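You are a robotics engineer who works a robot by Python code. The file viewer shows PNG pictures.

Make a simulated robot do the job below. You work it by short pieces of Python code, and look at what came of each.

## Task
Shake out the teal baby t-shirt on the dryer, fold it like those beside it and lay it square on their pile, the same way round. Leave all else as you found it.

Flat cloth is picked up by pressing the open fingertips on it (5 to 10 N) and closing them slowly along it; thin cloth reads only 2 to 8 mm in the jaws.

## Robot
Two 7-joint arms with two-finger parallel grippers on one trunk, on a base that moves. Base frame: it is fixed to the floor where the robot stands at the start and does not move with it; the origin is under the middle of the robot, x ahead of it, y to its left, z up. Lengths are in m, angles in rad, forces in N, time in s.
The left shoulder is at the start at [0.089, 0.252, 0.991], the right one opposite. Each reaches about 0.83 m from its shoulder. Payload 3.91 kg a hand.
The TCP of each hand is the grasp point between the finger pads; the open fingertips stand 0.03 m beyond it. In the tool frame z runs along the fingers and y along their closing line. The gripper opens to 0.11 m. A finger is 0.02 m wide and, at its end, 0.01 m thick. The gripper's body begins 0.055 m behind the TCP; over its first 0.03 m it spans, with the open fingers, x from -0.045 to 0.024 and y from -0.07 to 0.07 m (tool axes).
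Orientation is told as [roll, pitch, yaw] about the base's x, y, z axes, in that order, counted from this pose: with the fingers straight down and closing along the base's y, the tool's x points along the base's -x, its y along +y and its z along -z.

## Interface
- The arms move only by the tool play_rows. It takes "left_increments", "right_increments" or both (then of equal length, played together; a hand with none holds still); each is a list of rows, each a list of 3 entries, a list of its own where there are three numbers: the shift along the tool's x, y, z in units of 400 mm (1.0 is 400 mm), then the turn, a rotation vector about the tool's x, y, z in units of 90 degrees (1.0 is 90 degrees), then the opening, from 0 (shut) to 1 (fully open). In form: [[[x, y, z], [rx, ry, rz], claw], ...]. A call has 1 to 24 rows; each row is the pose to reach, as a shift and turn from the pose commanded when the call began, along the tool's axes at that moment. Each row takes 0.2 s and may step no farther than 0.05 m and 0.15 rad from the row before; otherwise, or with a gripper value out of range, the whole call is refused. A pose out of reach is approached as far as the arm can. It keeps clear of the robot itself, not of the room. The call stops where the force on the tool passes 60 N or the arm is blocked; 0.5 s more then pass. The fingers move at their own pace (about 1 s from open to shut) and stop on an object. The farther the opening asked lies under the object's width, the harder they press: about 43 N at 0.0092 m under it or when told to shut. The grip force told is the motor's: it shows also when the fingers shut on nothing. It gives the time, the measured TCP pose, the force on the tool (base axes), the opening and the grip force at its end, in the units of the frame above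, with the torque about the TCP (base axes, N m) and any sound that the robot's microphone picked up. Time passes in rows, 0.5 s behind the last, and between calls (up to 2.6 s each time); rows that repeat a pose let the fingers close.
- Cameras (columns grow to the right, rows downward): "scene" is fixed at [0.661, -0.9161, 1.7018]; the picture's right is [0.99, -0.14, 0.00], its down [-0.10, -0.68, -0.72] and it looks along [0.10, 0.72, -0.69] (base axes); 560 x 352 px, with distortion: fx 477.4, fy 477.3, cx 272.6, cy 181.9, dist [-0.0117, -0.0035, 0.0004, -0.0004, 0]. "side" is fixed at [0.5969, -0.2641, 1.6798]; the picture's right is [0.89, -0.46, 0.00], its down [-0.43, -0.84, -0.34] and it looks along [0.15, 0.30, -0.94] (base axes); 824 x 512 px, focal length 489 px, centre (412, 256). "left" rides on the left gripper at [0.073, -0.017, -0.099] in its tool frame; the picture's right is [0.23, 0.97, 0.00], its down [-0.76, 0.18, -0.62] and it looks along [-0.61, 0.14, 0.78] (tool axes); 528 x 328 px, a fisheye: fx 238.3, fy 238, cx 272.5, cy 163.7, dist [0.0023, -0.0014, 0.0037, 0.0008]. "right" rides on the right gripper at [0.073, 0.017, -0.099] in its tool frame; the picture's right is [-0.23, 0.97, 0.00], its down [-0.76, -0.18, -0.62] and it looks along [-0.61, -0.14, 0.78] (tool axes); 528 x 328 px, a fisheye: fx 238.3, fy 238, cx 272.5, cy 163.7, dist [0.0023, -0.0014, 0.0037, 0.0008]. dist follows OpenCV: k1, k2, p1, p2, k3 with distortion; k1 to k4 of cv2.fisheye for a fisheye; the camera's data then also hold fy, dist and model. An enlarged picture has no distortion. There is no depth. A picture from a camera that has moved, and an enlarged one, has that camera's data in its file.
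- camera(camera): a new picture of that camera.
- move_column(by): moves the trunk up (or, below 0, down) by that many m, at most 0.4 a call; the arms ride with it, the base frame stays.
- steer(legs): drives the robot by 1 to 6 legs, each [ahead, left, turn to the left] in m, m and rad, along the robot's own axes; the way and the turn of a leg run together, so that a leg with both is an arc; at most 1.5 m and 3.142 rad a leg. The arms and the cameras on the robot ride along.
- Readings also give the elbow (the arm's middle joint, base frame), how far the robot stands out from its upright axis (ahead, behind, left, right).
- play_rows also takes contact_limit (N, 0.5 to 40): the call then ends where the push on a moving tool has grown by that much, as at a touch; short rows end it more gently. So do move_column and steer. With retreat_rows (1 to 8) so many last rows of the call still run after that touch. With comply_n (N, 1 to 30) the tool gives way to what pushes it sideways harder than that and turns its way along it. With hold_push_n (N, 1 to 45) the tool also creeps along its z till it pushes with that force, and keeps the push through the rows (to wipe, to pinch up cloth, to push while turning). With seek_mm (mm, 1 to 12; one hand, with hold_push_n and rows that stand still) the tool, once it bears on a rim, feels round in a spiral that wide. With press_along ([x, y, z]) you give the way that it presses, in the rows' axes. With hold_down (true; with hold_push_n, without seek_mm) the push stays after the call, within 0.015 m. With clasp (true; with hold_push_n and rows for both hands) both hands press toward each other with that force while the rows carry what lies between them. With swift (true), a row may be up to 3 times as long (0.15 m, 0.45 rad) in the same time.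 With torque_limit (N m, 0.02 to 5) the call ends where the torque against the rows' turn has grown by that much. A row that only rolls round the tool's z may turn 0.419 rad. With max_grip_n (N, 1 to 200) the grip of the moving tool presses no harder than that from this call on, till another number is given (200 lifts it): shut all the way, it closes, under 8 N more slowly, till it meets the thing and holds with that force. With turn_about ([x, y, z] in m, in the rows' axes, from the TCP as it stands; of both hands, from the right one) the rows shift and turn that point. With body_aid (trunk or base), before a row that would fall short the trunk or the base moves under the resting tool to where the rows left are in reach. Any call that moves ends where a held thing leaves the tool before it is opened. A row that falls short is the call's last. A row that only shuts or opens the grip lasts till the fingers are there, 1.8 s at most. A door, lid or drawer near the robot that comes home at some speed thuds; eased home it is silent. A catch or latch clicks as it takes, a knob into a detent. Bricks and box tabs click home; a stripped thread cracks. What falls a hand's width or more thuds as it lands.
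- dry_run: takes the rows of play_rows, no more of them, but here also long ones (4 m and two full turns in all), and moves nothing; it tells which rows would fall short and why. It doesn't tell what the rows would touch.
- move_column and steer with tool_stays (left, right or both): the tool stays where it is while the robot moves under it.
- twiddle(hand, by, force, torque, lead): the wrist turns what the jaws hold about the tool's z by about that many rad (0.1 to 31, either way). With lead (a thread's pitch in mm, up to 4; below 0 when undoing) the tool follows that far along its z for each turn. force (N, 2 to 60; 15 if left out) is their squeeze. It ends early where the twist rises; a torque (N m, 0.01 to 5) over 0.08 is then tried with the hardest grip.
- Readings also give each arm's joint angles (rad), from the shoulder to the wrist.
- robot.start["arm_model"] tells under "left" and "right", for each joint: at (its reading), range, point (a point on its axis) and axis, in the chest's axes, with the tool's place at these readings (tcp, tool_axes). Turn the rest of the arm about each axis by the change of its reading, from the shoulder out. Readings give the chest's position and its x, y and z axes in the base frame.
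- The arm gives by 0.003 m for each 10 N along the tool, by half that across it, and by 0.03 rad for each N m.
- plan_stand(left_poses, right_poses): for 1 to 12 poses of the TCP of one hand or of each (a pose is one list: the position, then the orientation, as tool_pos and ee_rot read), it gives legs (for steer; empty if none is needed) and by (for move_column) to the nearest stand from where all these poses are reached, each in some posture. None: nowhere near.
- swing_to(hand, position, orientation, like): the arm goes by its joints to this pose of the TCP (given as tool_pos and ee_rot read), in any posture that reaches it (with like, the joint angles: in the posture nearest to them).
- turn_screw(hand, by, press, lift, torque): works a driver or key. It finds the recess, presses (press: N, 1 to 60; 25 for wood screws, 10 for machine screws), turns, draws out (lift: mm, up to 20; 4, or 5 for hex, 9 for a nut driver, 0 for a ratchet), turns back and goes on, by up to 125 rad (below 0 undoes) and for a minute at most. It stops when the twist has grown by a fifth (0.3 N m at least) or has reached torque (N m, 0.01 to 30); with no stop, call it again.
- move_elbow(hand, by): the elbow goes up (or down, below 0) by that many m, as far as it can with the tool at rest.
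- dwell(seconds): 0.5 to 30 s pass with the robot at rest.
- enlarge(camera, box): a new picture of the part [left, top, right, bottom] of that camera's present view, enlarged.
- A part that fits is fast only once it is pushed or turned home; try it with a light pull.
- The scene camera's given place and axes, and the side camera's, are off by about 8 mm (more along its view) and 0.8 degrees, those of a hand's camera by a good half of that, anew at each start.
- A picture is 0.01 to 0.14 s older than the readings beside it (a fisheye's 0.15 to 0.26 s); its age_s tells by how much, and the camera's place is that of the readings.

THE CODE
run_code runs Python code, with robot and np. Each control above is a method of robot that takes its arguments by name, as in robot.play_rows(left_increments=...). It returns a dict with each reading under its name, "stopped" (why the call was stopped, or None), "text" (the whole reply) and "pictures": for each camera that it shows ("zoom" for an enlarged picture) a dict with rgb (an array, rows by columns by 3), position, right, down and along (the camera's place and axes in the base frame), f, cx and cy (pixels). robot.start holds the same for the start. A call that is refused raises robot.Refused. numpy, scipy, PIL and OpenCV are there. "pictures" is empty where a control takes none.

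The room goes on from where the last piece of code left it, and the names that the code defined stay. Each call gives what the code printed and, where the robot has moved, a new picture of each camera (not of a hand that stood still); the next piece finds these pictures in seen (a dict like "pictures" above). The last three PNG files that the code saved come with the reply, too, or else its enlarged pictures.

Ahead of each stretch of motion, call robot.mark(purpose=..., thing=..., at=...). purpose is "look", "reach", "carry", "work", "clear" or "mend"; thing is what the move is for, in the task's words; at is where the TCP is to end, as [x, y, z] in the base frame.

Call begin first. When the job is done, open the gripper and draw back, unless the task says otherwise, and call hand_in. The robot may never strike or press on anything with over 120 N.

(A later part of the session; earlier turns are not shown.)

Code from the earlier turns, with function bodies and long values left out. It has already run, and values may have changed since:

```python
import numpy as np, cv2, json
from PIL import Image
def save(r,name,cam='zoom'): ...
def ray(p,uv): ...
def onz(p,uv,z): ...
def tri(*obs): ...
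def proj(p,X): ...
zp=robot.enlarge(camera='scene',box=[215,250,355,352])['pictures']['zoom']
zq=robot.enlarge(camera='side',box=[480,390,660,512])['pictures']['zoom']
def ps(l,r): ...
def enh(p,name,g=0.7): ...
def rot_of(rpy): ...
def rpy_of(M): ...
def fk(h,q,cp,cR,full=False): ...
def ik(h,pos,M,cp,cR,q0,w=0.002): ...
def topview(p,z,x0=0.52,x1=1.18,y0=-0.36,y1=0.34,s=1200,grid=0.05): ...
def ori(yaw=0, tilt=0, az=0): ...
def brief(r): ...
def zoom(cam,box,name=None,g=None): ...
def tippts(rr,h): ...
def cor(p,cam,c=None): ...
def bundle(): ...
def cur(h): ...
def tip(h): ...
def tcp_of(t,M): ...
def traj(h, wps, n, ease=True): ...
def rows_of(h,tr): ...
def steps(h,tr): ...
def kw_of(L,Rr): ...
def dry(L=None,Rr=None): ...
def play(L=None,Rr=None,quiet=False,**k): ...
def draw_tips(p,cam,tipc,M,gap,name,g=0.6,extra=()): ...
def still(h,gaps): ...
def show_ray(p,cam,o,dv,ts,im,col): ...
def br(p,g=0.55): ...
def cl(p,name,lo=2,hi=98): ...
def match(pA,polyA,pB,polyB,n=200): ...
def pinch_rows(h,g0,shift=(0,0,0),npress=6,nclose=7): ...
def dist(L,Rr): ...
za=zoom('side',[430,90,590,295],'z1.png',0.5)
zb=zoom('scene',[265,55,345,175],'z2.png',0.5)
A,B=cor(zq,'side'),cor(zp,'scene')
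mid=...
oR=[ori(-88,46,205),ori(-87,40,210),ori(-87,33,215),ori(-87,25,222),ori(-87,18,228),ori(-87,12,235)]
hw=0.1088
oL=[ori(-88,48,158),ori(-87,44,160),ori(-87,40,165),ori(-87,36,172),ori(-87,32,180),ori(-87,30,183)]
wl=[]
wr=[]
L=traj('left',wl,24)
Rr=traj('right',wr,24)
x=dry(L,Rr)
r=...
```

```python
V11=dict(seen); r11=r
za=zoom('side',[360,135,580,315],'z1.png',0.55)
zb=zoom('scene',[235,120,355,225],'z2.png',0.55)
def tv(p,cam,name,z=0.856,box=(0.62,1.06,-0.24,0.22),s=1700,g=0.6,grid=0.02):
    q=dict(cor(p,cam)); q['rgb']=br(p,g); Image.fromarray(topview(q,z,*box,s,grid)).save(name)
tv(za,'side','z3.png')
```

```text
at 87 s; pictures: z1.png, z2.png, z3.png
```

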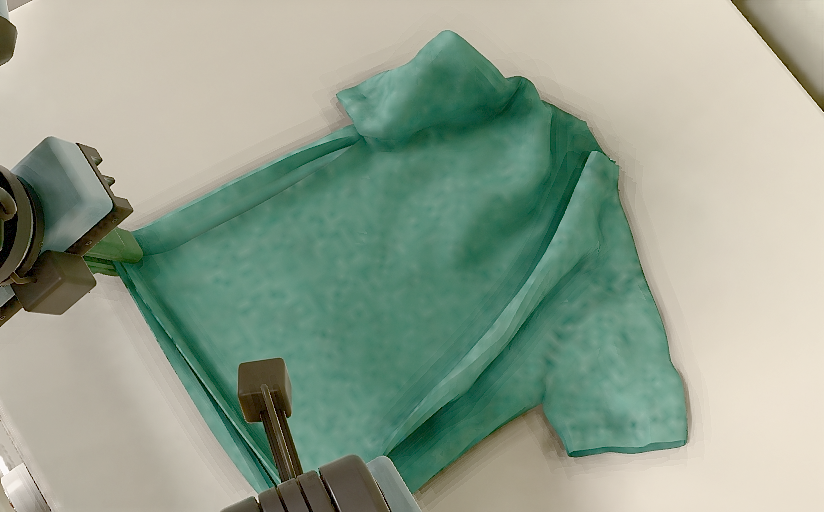

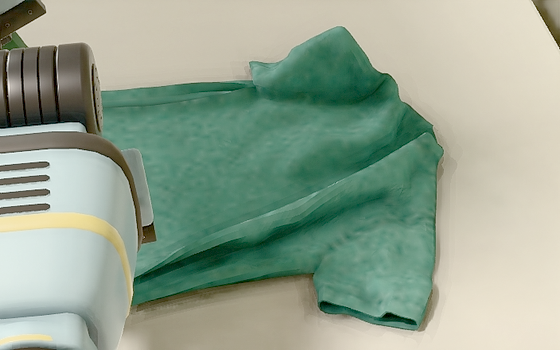

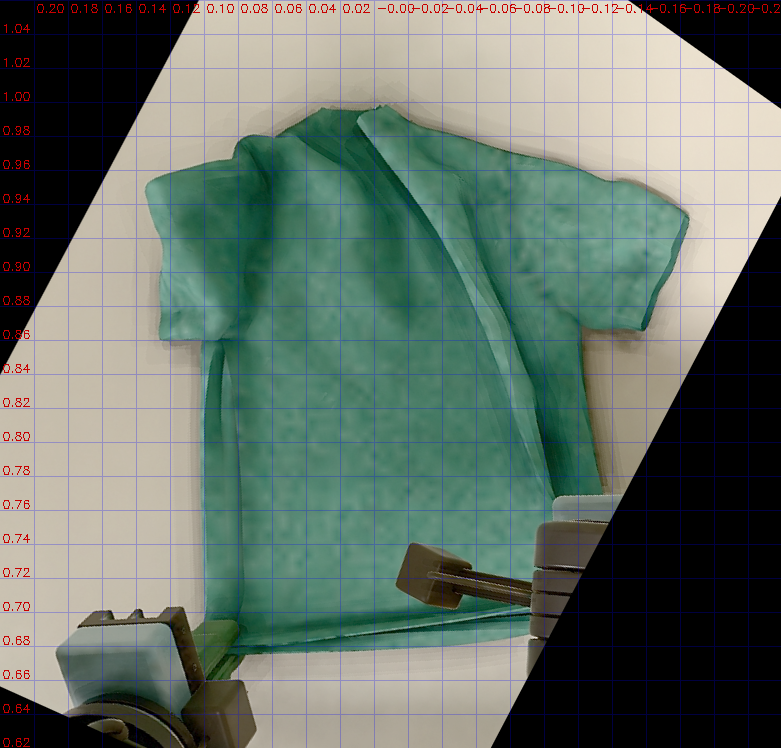

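```python
z1=zoom('side',[435,138,530,200],'z1.png',0.5)
z2=zoom('scene',[280,122,335,156],'z2.png',0.5)
z3=zoom('left',[375,70,455,150],'z3.png',0.55)
```

```text
at 87 s; pictures: z1.png, z2.png, z3.png
```

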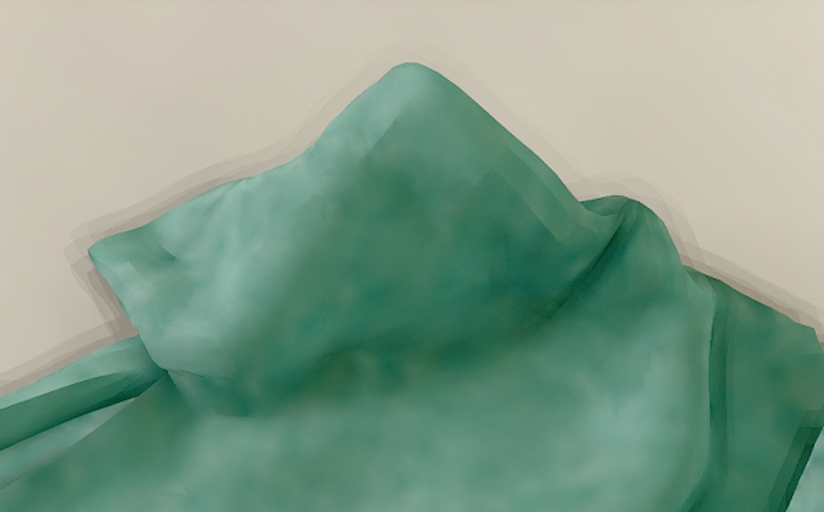

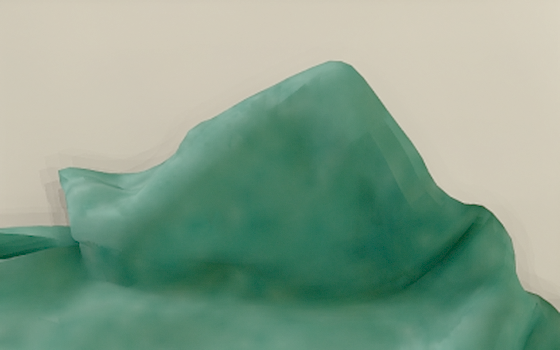

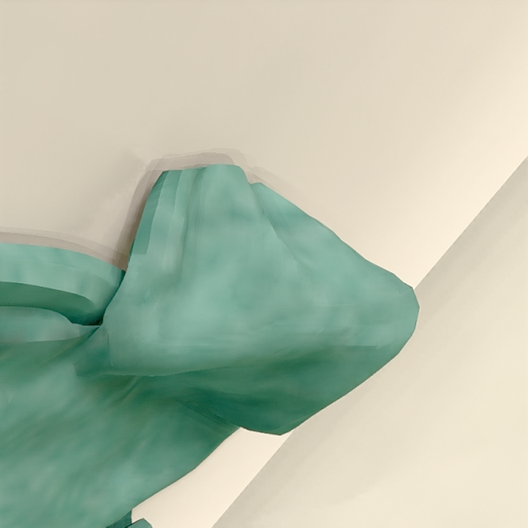

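```python
A,B,C=cor(z1,'side'),cor(z2,'scene'),cor(z3,'left')
print('cuff low',tri((A,(90,252)),(B,(59,169)),(C,(163,171))))
print('armpit',tri((A,(163,370)),(B,(79,243)),(C,(103,322))))
print('apex',tri((A,(412,63)),(B,(338,62)),(C,(417,300))))
print('knee',tri((A,(305,152)),(B,(190,130)),(C,(255,183))))
print('cuff mid',tri((A,(240,180)),(C,(242,168))))
print('sh',tri((A,(635,198)),(B,(482,206))))
A,B=cor(za,'side'),cor(zb,'scene')
print('R cuff low',tri((A,(570,456)),(B,(322,310))))
print('R cuff up',tri((A,(686,443)),(B,(417,328))))
print('R armpit',tri((A,(543,404)),(B,(313,273))))
print('R neck',tri((A,(615,161)),(B,(443,149))))
```

```text
cuff low (array([0.8604, 0.1263, 0.8506]), [0.0021185706848939187, 0.004610027327737845, 0.006250043893296934])
armpit (array([0.8594, 0.089 , 0.8573]), [0.0011668483287077301, 0.00257139993955414, 0.003673633499051731])
apex (array([0.9348, 0.1153, 0.8921]), [0.0011702590747745497, 0.0030093084038424578, 0.003919330234947418])
knee (array([0.9059, 0.1272, 0.856 ]), [0.011538384948728027, 0.010970577548576308, 0.008847228491043808])
cuff mid (array([0.9041, 0.1287, 0.8436]), [0.002227637312862099, 0.0022276373128621817])
sh (array([0.9662, 0.0676, 0.8815]), [0.0007389394786244034, 0.0007389394786240516])
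R cuff low (array([ 0.8686, -0.1583,  0.8514]), [0.0007125487124510542, 0.0007125487124511269])
R cuff up (array([ 0.9339, -0.1847,  0.8532]), [0.00041535563937273256, 0.000415355639372605])
R armpit (array([ 0.8695, -0.1228,  0.8539]), [0.0003861723893009893, 0.00038617238930123687])
R neck (array([ 0.9973, -0.0038,  0.8582]), [2.9983970786797176e-05, 2.9983970786741136e-05])
at 87 s; pictures: none, as the robot has not moved
```

```python
tl=tip('left');trr=tip('right')
ML=ori(-90,0,0); MR=ori(-22,0,0)
gl=np.array([0.880,0.114]); gr=np.array([0.918,-0.153])
L=traj('left',[(0.18,tl+[0,0,0.008],None,0.04),(0.36,tl+[0.0,0.005,0.055],ori(-87,24,183),0.04),(0.8,(0.86,0.12,0.925),ori(-90,4,170),0.03),(1,(*gl,0.885),ML,0.03)],18)
Rr=traj('right',[(0.18,trr+[0,0,0.003],None,0.04),(0.36,trr+[0.0,-0.003,0.05],ori(-80,10,235),0.04),(0.8,(0.895,-0.153,0.915),ori(-32,2,235),0.036),(1,(*gr,0.875),MR,0.036)],18)
x=dry(L,Rr)
if 'every row is in reach' in x['text']:
    robot.mark(purpose='reach',thing='sleeves of the teal baby t-shirt',at=[*gl,0.885])
    r=play(L,Rr)
```

```text
L steps (np.float64(0.041), 0.056)
R steps (np.float64(0.043), 0.134)
every row is in reach
stopped: None t 91.9
left tip [0.8796 0.114  0.8844] rpy [ -0.1   0.  -90.1] F [-0.2, -0.6, 0.5] gap 0.0303 grip 0.1 q [ 2.14  0.44 -1.7   1.37  1.65 -1.48 -0.66]
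right tip [ 0.9202 -0.154   0.8776] rpy [  0.2  -0.1 -21.8] F [0.4, -0.2, 0.4] gap 0.036 grip 0.0 q [ 1.98  0.3  -1.46  1.11 -1.69  1.61 -1.96]
["left joints allow a turn about the tool's z of: [2.269, -3.665]", "right joints allow a turn about the tool's z of: [5.061, -1.047]"]
at 92 s; pictures: scene, right, left, side
```

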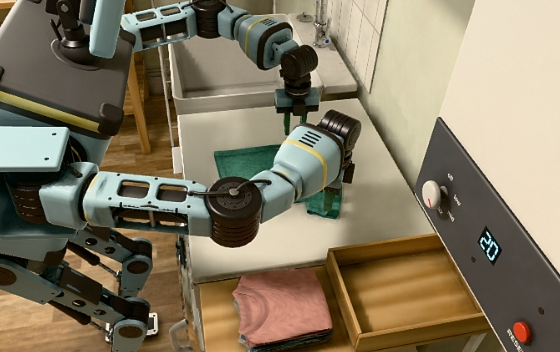

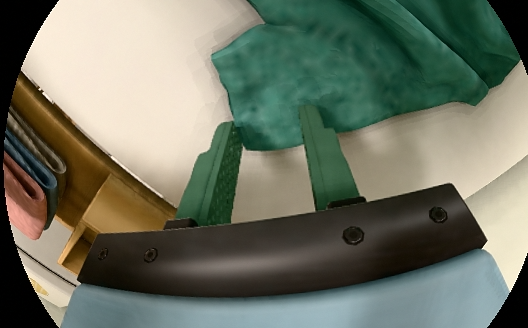

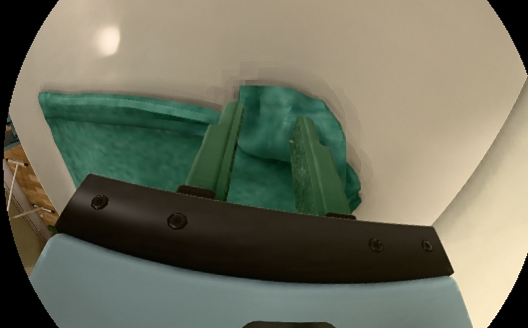

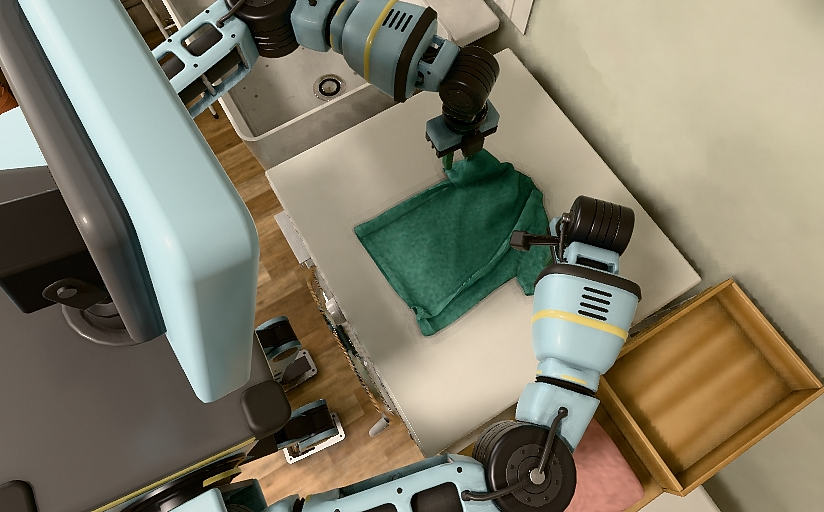

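```python
V12=dict(seen); r12=r
zl=zoom('left',[200,55,380,200]); zr=zoom('right',[190,20,370,180])
draw_tips(zl,'left',(*gl,0.855),ML,0.03,'z1.png',extra=[(0.8604,0.1263,0.852)])
draw_tips(zr,'right',(*gr,0.855),MR,0.036,'z2.png',extra=[(0.8686,-0.1583,0.8514),(0.9339,-0.1847,0.8532)])
za=zoom('side',[345,135,580,345]); tv(za,'side','z3.png')
```

```text
at 92 s; pictures: z1.png, z2.png, z3.png
```

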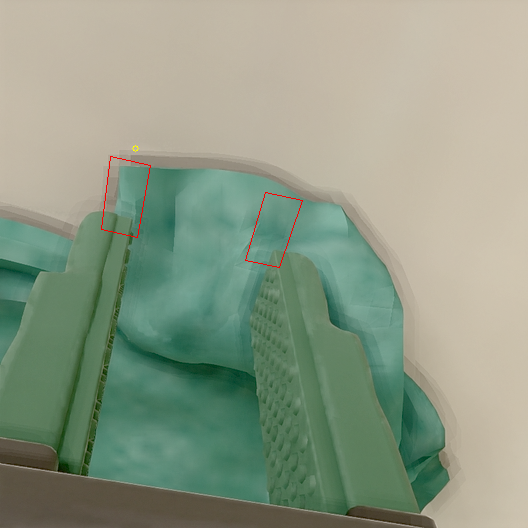

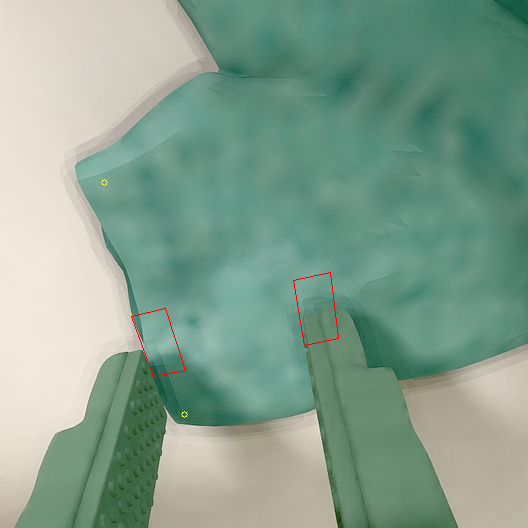

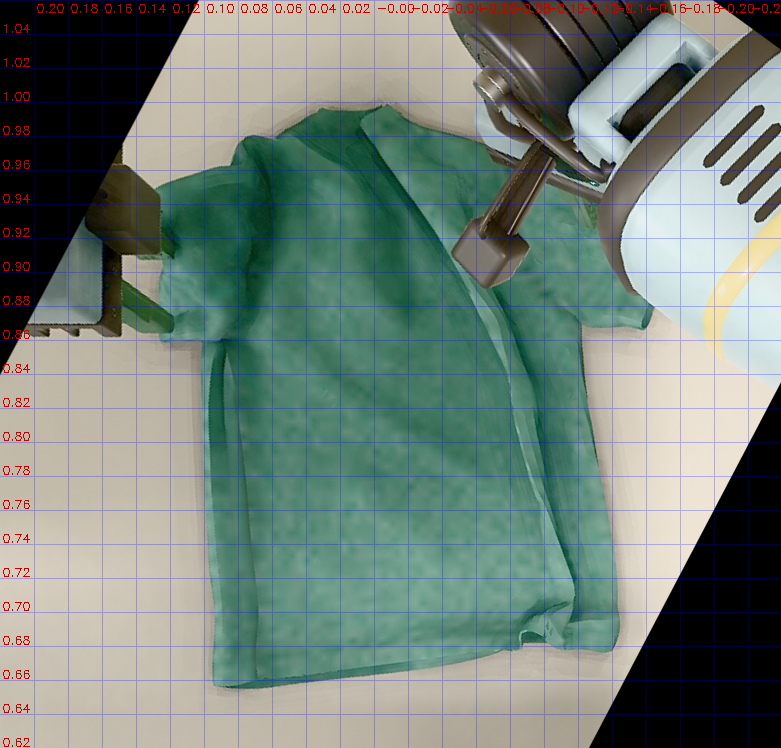

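```python
gl=np.array([0.881,0.1115]); gr=np.array([0.916,-0.151])
L=traj('left',[(1,(*gl,0.863),ML,0.03)],3); Rr=traj('right',[(1,(*gr,0.863),MR,0.036)],3)
robot.mark(purpose='reach',thing='sleeves of the teal baby t-shirt',at=[*gl,0.885])
r=play(L,Rr,quiet=True)
robot.mark(purpose='work',thing='sleeves of the teal baby t-shirt',at=[*gl,0.885])
r=play(pinch_rows('left',0.03,npress=5,nclose=6),pinch_rows('right',0.036,npress=5,nclose=6),hold_push_n=7)
zl=zoom('left',[200,55,380,200],'z1.png',0.6); zr=zoom('right',[190,20,370,180],'z2.png',0.6)
```

```text
stopped: None t 101.4
left tip [0.8814 0.1112 0.8538] rpy [  0.3   0.2 -89.8] F [1.0, 1.5, 6.8] gap 0.0051 grip 4.7 q [ 2.1   0.43 -1.74  1.35  1.62 -1.42 -0.65]
right tip [ 0.9154 -0.1494  0.8529] rpy [  0.   -0.1 -22.3] F [-0.1, -0.5, 7.1] gap 0.0068 grip 4.3 q [ 1.95  0.3  -1.47  1.12 -1.71  1.57 -1.94]
["left joints allow a turn about the tool's z of: [2.269, -3.665]", "right joints allow a turn about the tool's z of: [5.061, -1.047]"]
at 101 s; pictures: scene, right, left, side, z1.png, z2.png
```

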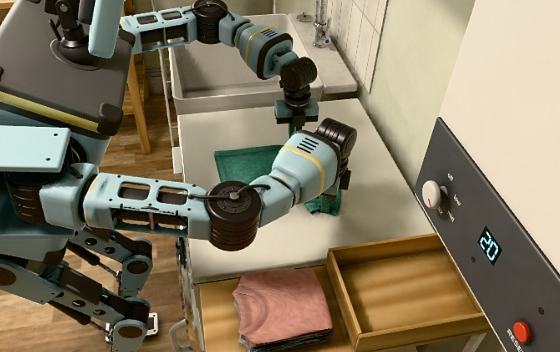

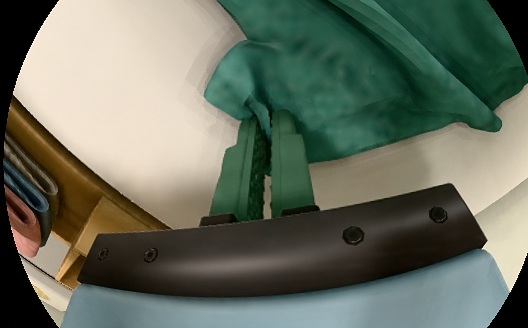

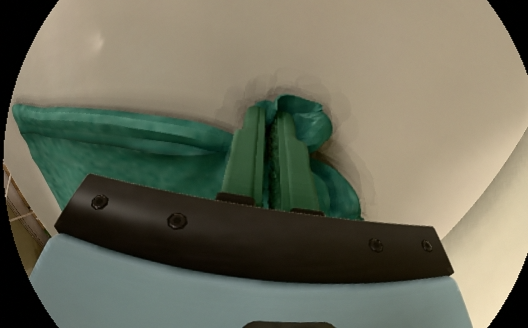

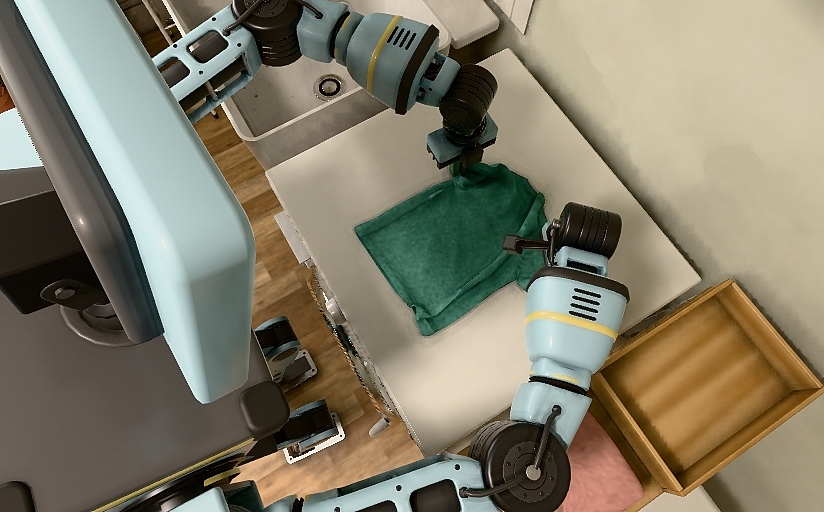

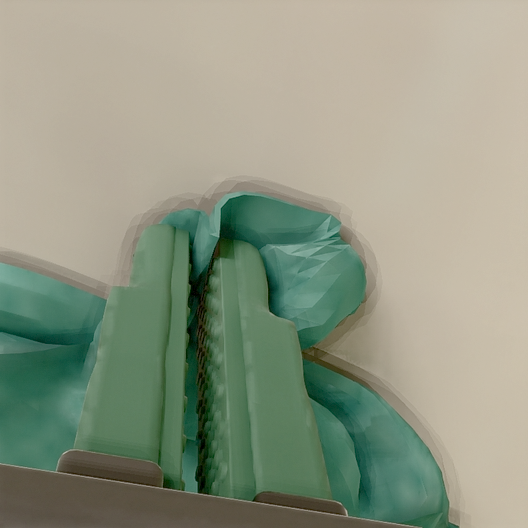

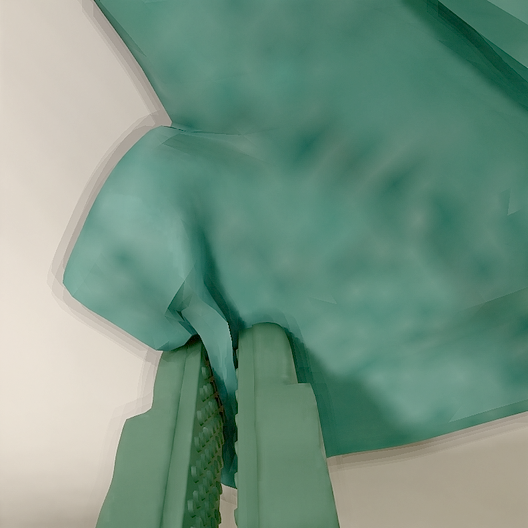

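```python
x=robot.camera(camera='right'); print(x['text'])
```

```text
taken
at 101 s; pictures: none, as the robot has not moved
```

```python
L=traj('left',[(0.3,tip('left'),None,0),(0.65,tip('left')+[0,0.006,0.02],None,0),(1,(0.885,0.135,0.886),ML,0)],6)
Rr=traj('right',[(0.3,tip('right'),None,0),(0.65,tip('right')+[0.003,0,0.018],None,0),(1,(0.926,-0.152,0.882),MR,0)],6)
robot.mark(purpose='work',thing='teal baby t-shirt (stretch the shoulders flat)',at=[0.885,0.16,0.916])
r=play(L,Rr)
if r['left_grip_force']>20 and r['right_grip_force']>20 and abs(r['left_force'][1])<1.8:
    L=traj('left',[(1,tip('left')+[0,0.03,0],None,0)],6,ease=False)
    Rr=traj('right',[(1,tip('right')+[0.002,-0.02,0],None,0)],6,ease=False)
    r=play(L,Rr,contact_limit=2.2)
za=zoom('side',[345,135,580,345]); tv(za,'side','z3.png')
```

```text
stopped: None t 103.0
left tip [0.8855 0.1358 0.8824] rpy [ -0.4  -0.3 -89.9] F [-0.2, 0.0, 0.5] gap 0.0027 grip 42.8 q [ 2.13  0.48 -1.7   1.36  1.65 -1.48 -0.7 ]
right tip [ 0.9263 -0.1522  0.8788] rpy [ -0.1  -0.1 -21.9] F [0.4, -0.7, 0.5] gap 0.0033 grip 41.9 q [ 1.99  0.28 -1.46  1.06 -1.69  1.61 -1.99]
["left joints allow a turn about the tool's z of: [2.269, -3.665]", "right joints allow a turn about the tool's z of: [5.061, -0.873]"]
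stopped: None t 104.7
left tip [0.8848 0.1658 0.8828] rpy [ -0.4  -0.2 -90. ] F [0.5, -1.0, 0.1] gap 0.0027 grip 42.5 q [ 2.13  0.55 -1.7   1.38  1.64 -1.49 -0.74]
right tip [ 0.9267 -0.1721  0.8784] rpy [  0.   -0.1 -21.9] F [-0.5, 1.1, 0.7] gap 0.0033 grip 41.9 q [ 1.99  0.32 -1.46  1.08 -1.68  1.61 -2.02]
["left joints allow a turn about the tool's z of: [2.269, -3.665]", "right joints allow a turn about the tool's z of: [5.061, -0.873]"]
at 105 s; pictures: scene, right, left, side, z3.png
```

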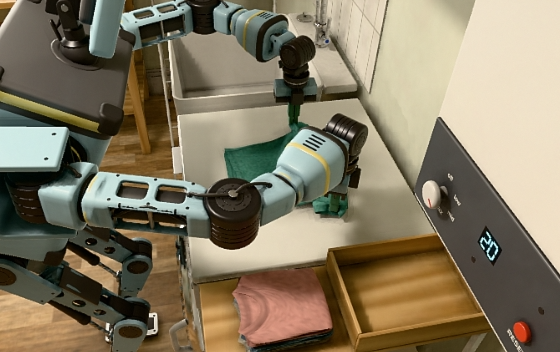

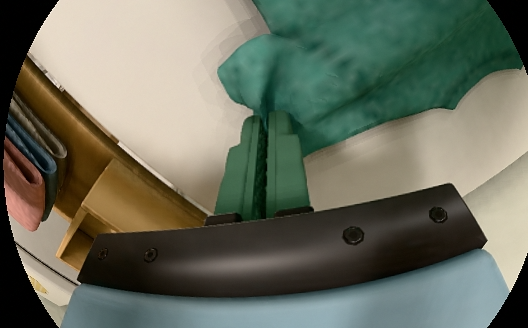

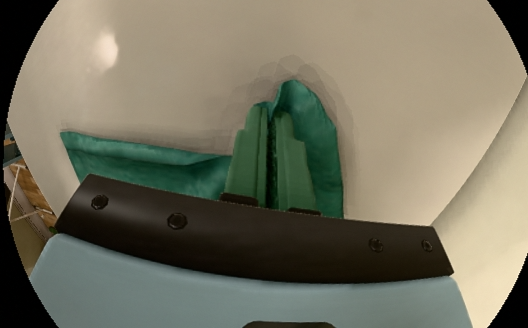

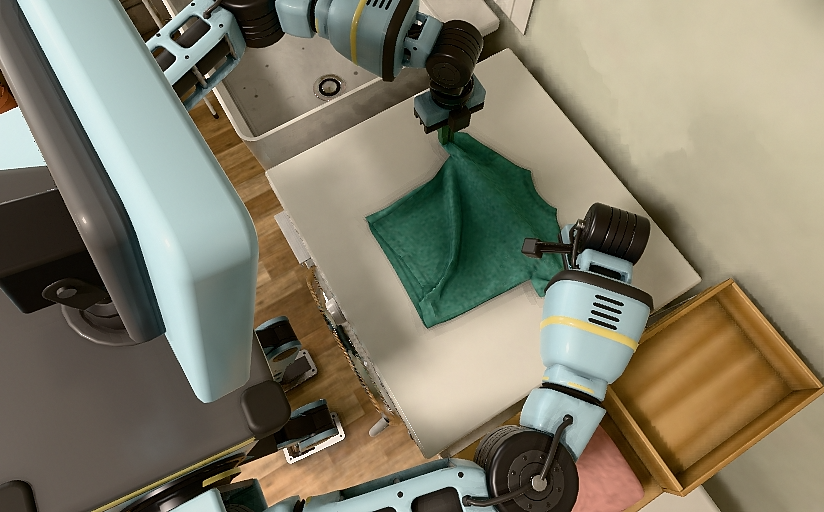

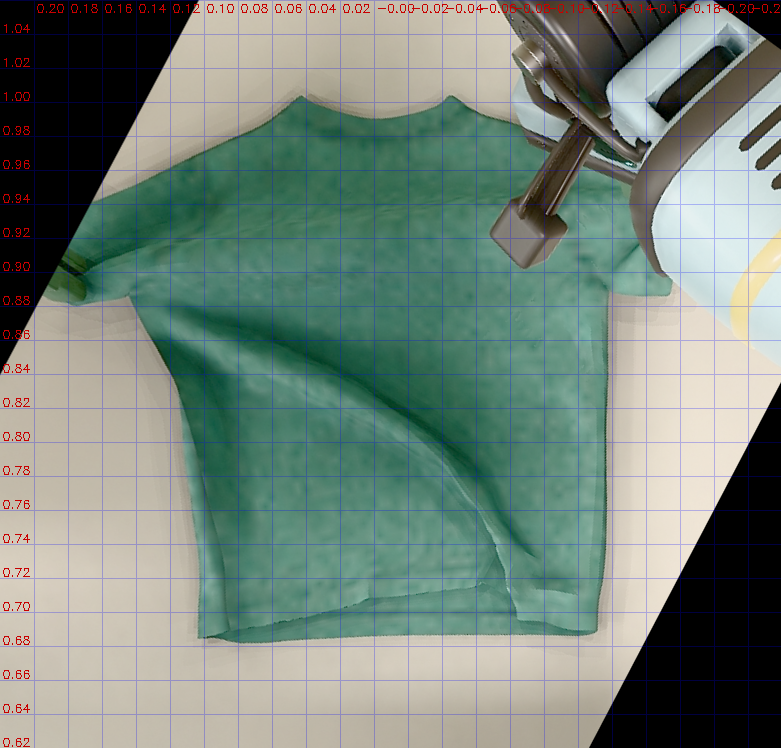

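```python
tl=tip('left');trr=tip('right')
L=traj('left',[(0.35,(0.882,0.154,0.860),ML,0),(0.62,(0.884,0.155,0.861),ML,0.036),(1,(0.865,0.155,0.93),ori(-85,0,0),0.036)],10,ease=False)
Rr=traj('right',[(0.35,(0.927,-0.168,0.860),MR,0),(1,None,None,0)],10,ease=False)
robot.mark(purpose='clear',thing='left sleeve of the teal baby t-shirt',at=L[-1][0].tolist())
r=play(L,Rr)
za=zoom('side',[345,120,580,345],'z1.png',0.55); tv(za,'side','z3.png',box=(0.62,1.06,-0.22,0.24))
zb=zoom('scene',[215,115,330,205],'z2.png',0.55)
```

```text
stopped: None t 107.4
left tip [0.8651 0.1543 0.9285] rpy [  0.3   0.2 -85. ] F [0.0, 0.4, 0.6] gap 0.0357 grip 0.0 q [ 2.22  0.57 -1.69  1.48  1.69 -1.54 -0.58]
right tip [ 0.9281 -0.1673  0.8608] rpy [ -0.1  -0.1 -21.9] F [0.3, -0.1, -0.5] gap 0.0033 grip 42.2 q [ 1.96  0.31 -1.47  1.06 -1.7   1.58 -2.02]
["left joints allow a turn about the tool's z of: [2.269, -3.84]", "right joints allow a turn about the tool's z of: [5.061, -0.873]"]
at 107 s; pictures: scene, right, left, side, z1.png, z3.png, z2.png
```

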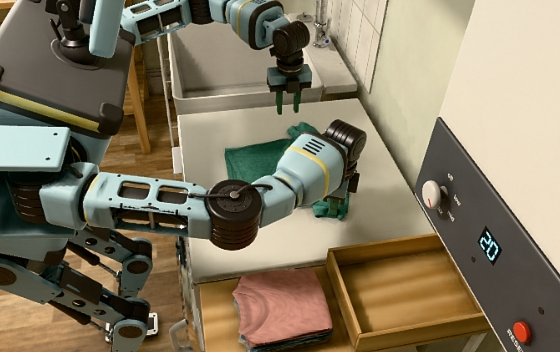

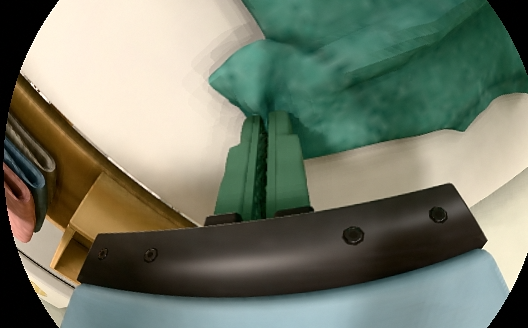

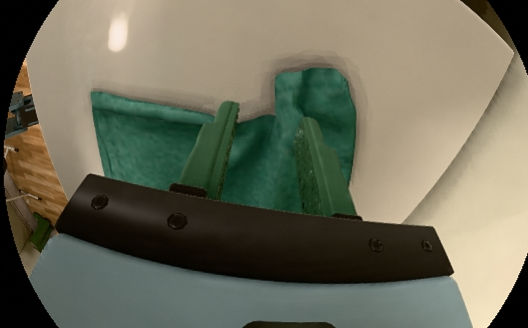

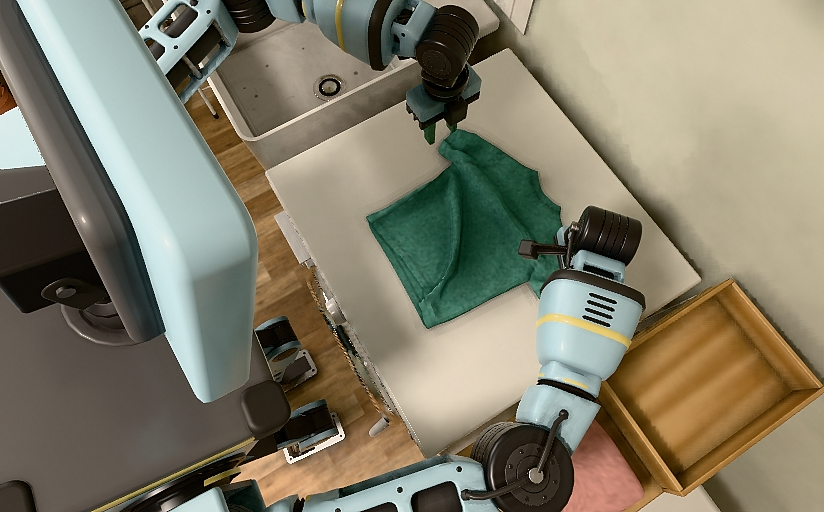

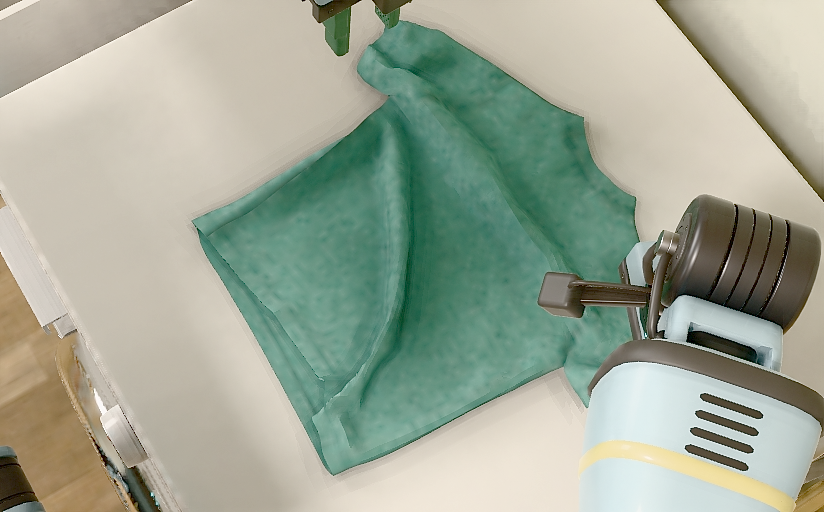

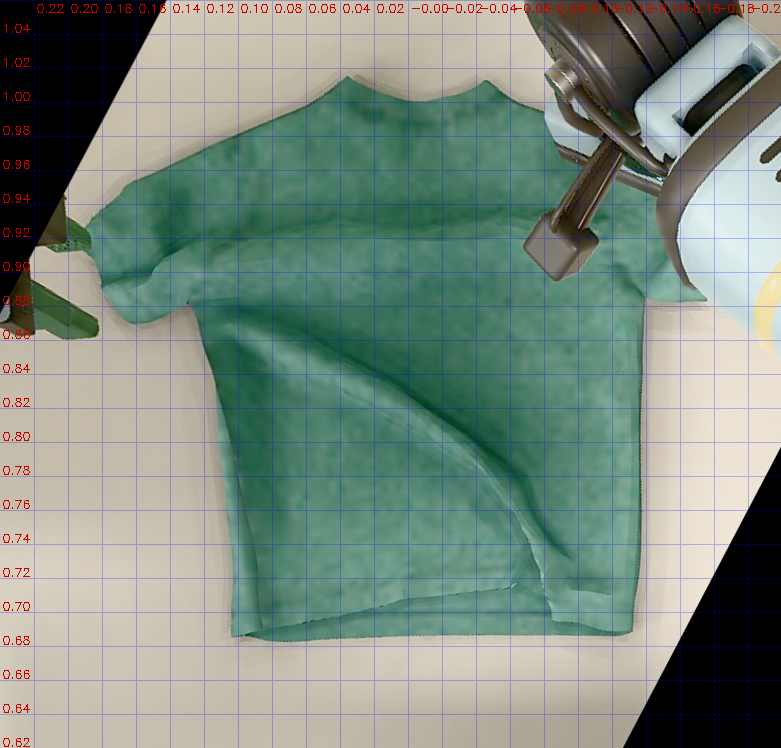

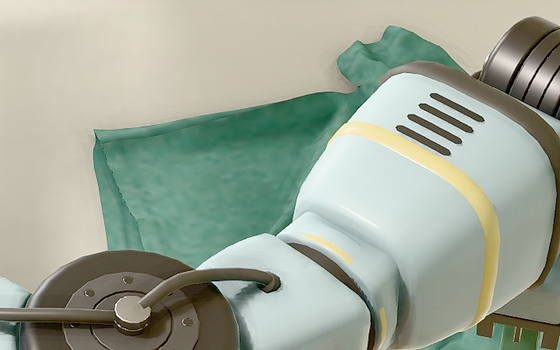

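```python
MLh=ori(0,3,270); gh=np.array([0.708,-0.1195])
L=traj('left',[(0.45,(0.76,0.02,0.93),ori(-42,5,120),0.03),(0.8,(0.712,-0.105,0.90),ori(-5,1,270),0.028),(1,(*gh,0.868),MLh,0.028)],16)
x=dry(L,None)
if 'every row is in reach' in x['text'] and steps('left',L)[1]<0.149:
    robot.mark(purpose='reach',thing='right hem corner of the teal baby t-shirt',at=[*gh,0.885])
    r=play(L,None)
    zl=zoom('left',[190,40,370,190]); draw_tips(zl,'left',(*gh,0.853),MLh,0.028,'z1.png',extra=[(0.688,-0.131,0.855)])
```

```text
L steps (np.float64(0.037), 0.145)
every row is in reach
stopped: None t 111.0
left tip [ 0.7077 -0.1196  0.869 ] rpy [ 3.   0.3 -0.2] F [0.3, -0.3, 0.4] gap 0.0276 grip 0.0 q [ 2.21 -0.07 -1.78  1.55  1.72 -1.41  1.59]
right tip [ 0.928  -0.1675  0.8606] rpy [ -0.1  -0.1 -21.9] F [-0.3, 0.0, -0.9] gap 0.0033 grip 42.1 q [ 1.96  0.31 -1.46  1.06 -1.7   1.58 -2.02]
["left joints allow a turn about the tool's z of: [4.538, -1.396]"]
at 111 s; pictures: scene, left, side, z1.png
```

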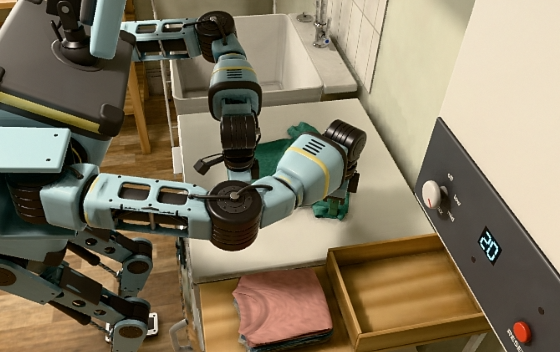

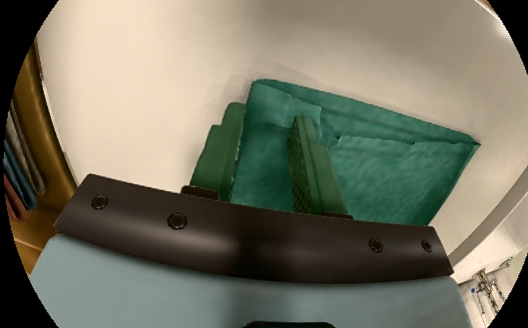

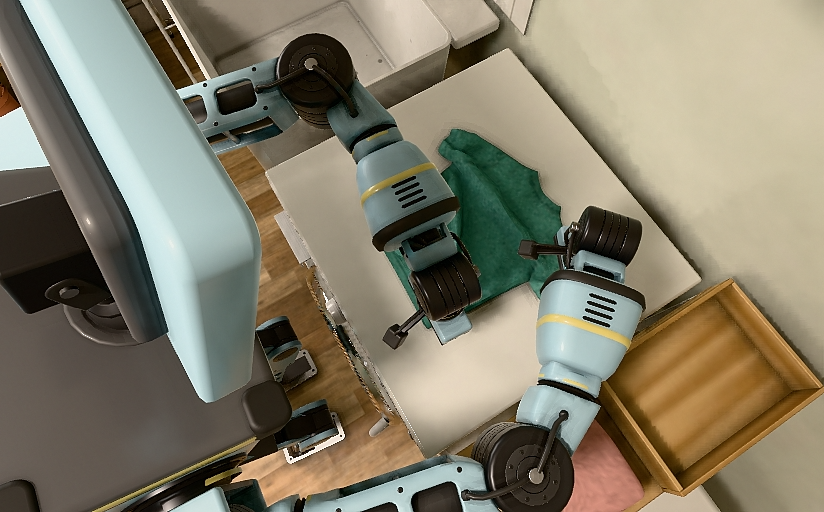

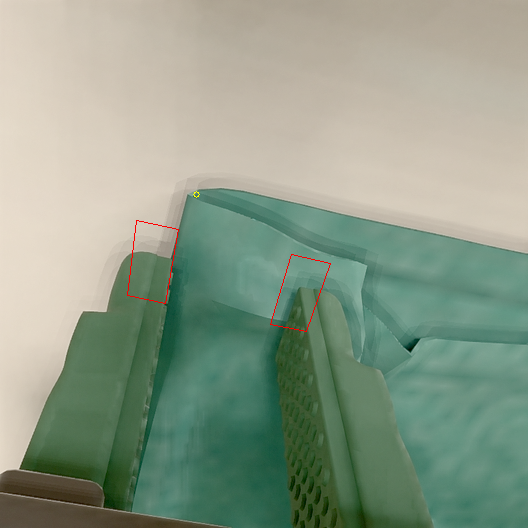

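```python
robot.mark(purpose='work',thing='right hem corner of the teal baby t-shirt',at=[*gh,0.884])
r=play(pinch_rows('left',0.028,(0,-0.001,-0.005),npress=5,nclose=6)+[(cur('left')[0]+[0,-0.001,-0.005],cur('left')[1],0)],None,hold_push_n=6)
zl=zoom('left',[190,40,370,190],'z1.png',0.6)
```

```text
stopped: None t 119.5
left tip [ 0.7085 -0.1198  0.852 ] rpy [ 2.8 -0.2  0. ] F [0.3, 0.5, 4.7] gap 0.003 grip 43.3 q [ 2.17 -0.07 -1.8   1.55  1.68 -1.39  1.6 ]
right tip [ 0.9278 -0.1674  0.8607] rpy [ -0.1  -0.1 -21.9] F [0.1, 0.0, -0.5] gap 0.0033 grip 42.3 q [ 1.96  0.31 -1.46  1.06 -1.7   1.58 -2.02]
["left joints allow a turn about the tool's z of: [4.538, -1.396]"]
at 120 s; pictures: scene, left, side, z1.png
```

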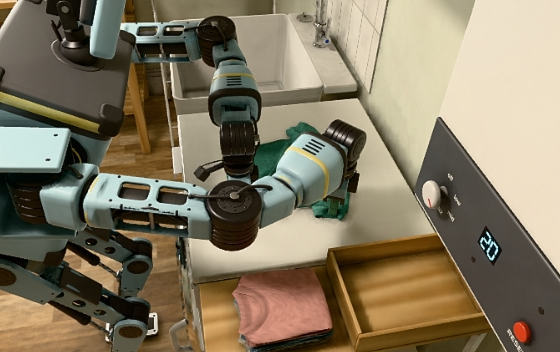

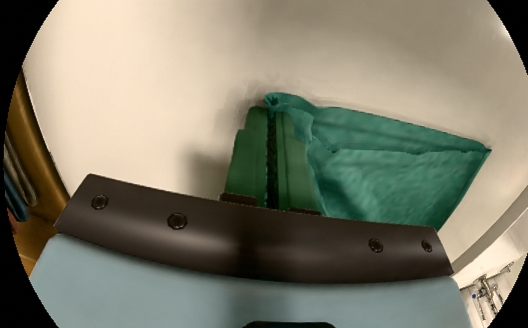

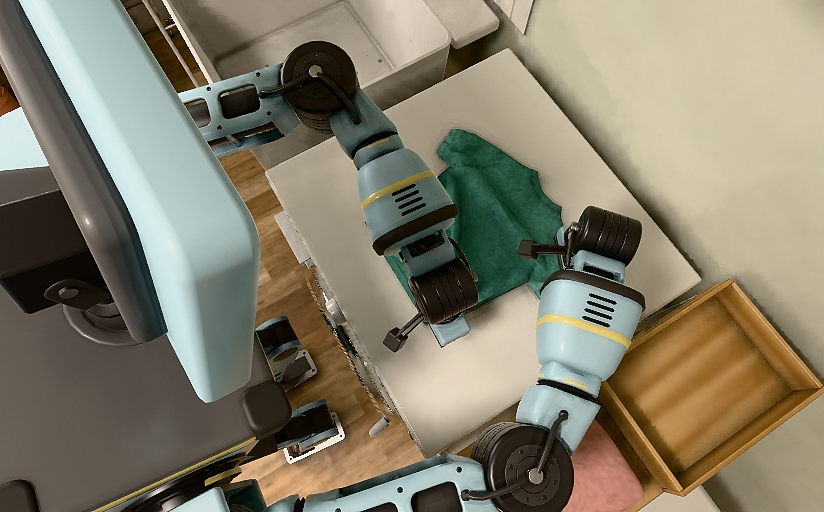

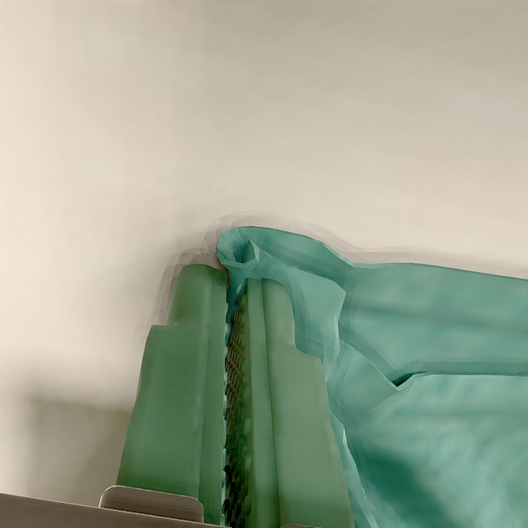

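```python
V13=dict(seen)
zl2_=zoom('left',[300,90,528,240],'z1.png',0.6)
print('now',onz(cor(V13['left'],'left'),(491,150),0.855))
print('before',onz(cor(zl,'left'),(264,264),0.855))
za=zoom('side',[345,120,580,345]); tv(za,'side','z3.png',box=(0.62,1.06,-0.22,0.24))
zb=zoom('scene',[215,115,330,205],'z2.png',0.55)
print(onz(cor(V13['scene'],'scene'),(224,149),0.855))
```

```text
now [0.6801 0.0824 0.855 ]
before [ 0.6947 -0.1165  0.855 ]
[0.6841 0.1011 0.855 ]
at 120 s; pictures: z1.png, z3.png, z2.png
```

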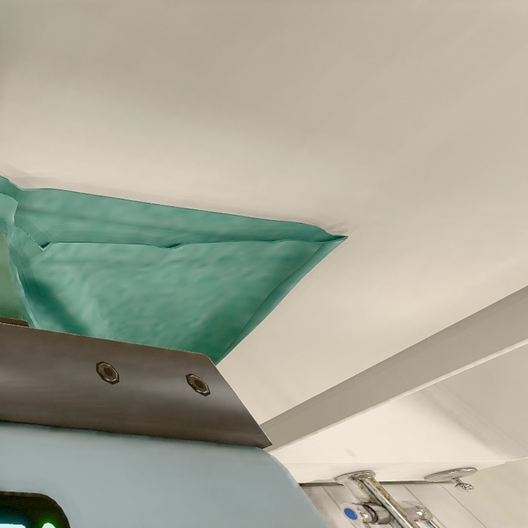

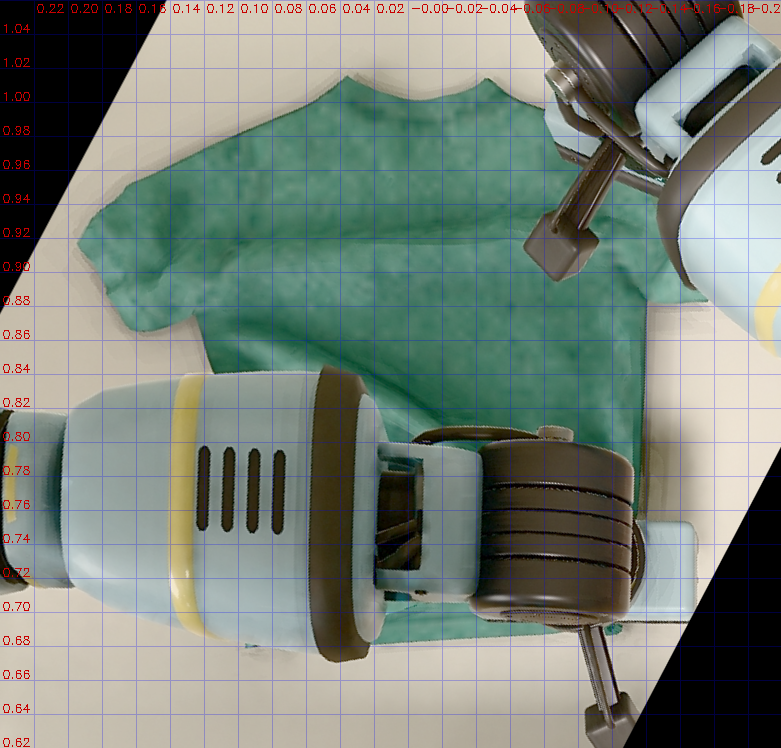

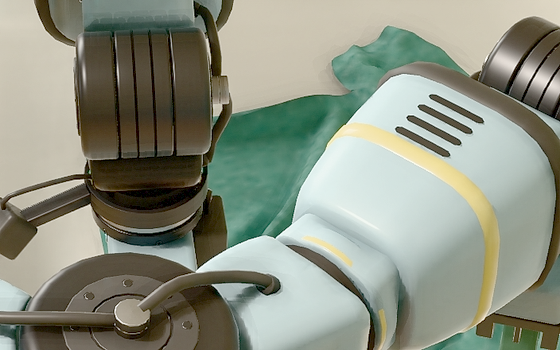

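```python
FL=ori(0,38,90); FR=ori(14,16,195)
L=traj('left',[(0.25,(0.708,-0.112,0.869),ori(0,5,90),0),(0.5,(0.708,-0.095,0.879),ori(0,17,90),0),(0.75,(0.708,-0.078,0.877),ori(0,29,90),0),(1,(0.708,-0.066,0.870),FL,0)],14)
Rr=traj('right',[(0.25,(0.928,-0.145,0.902),ori(-14,4,195),0),(0.5,(0.928,-0.088,0.926),ori(-4,9,195),0),(0.75,(0.926,-0.033,0.908),ori(6,13,195),0),(1,(0.924,-0.004,0.876),FR,0)],14)
x=dry(L,Rr)
if 'every row is in reach' in x['text']:
    robot.mark(purpose='work',thing='teal baby t-shirt (fold the right side in)',at=Rr[-1][0].tolist())
    r=play(L,Rr)
```

```text
L steps (np.float64(0.009), 0.074)
R steps (np.float64(0.023), 0.069)
every row is in reach
stopped: None t 122.8
left tip [ 0.7067 -0.0653  0.8678] rpy [-38.    0.2  -0.2] F [1.2, -0.1, -0.4] gap 0.0028 grip 43.0 q [ 1.94  0.55 -1.66  2.03  1.48 -0.82  1.45]
right tip [ 0.9226 -0.0052  0.8751] rpy [  0.2 -16.2  14.2] F [-0.1, -0.7, -0.3] gap 0.0033 grip 41.9 q [ 1.99  0.07 -1.53  1.14 -1.86  1.38 -2.3 ]
["left joints allow a turn about the tool's z of: [4.363, -1.571]", "right joints allow a turn about the tool's z of: [5.76, -0.698]"]
at 123 s; pictures: scene, right, left, side
```

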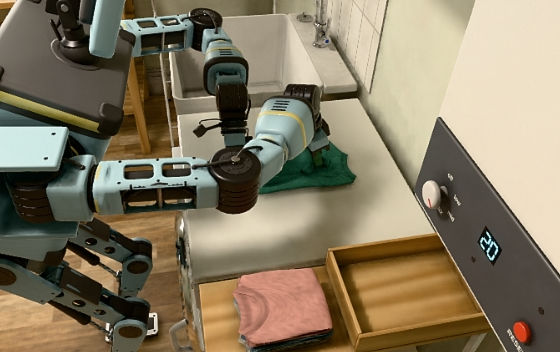

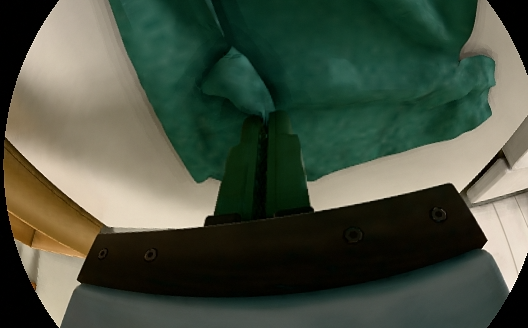

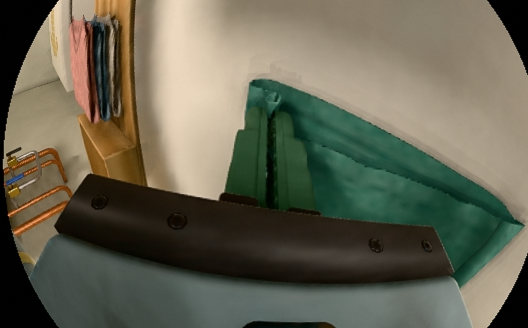

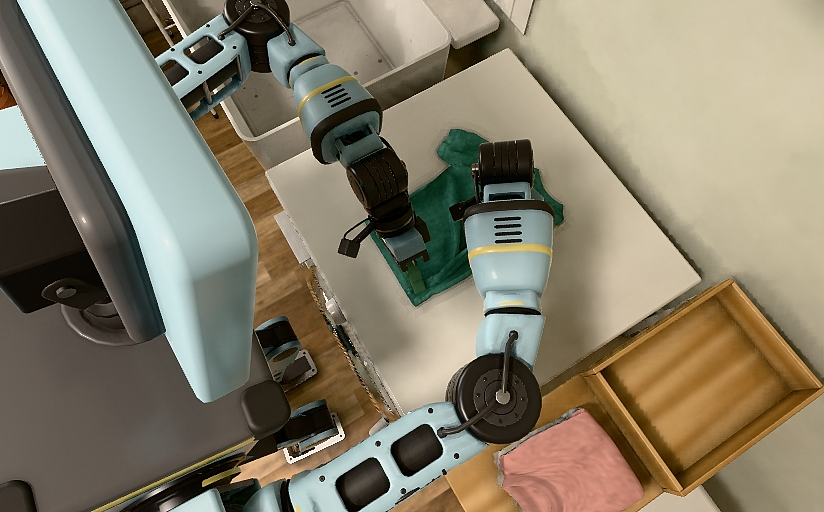

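```python
V14=dict(seen)
za=zoom('side',[345,120,580,345]); tv(za,'side','z1.png',z=0.858,box=(0.62,1.06,-0.22,0.24))
zb=zoom('scene',[255,130,365,200],'z2.png',0.55); 
B=cor(zb,'scene')
zl=zoom('left',[220,55,350,175],'z3.png',0.6)
Rc=cor(V14['right'],'right')
for uv in [(112,5),(135,60),(165,120),(197,181),(212,178)]: print('r',uv,onz(Rc,uv,0.858))
for uv in [(272,190),(300,187),(330,185),(352,183),(357,176)]: print('sc',uv,onz(cor(V14['scene'],'scene'),uv,0.855))
```

```text
r (112, 5) [ 0.8394 -0.0893  0.858 ]
r (135, 60) [ 0.876  -0.0858  0.858 ]
r (165, 120) [ 0.9269 -0.0803  0.858 ]
r (197, 181) [ 1.0088 -0.0746  0.858 ]
r (212, 178) [ 1.0043 -0.0587  0.858 ]
sc (272, 190) [ 0.7937 -0.0731  0.855 ]
sc (300, 187) [ 0.866  -0.0707  0.855 ]
sc (330, 185) [ 0.9437 -0.0724  0.855 ]
sc (352, 183) [ 1.0019 -0.0717  0.855 ]
sc (357, 176) [ 1.0218 -0.0475  0.855 ]
at 123 s; pictures: z1.png, z2.png, z3.png
```

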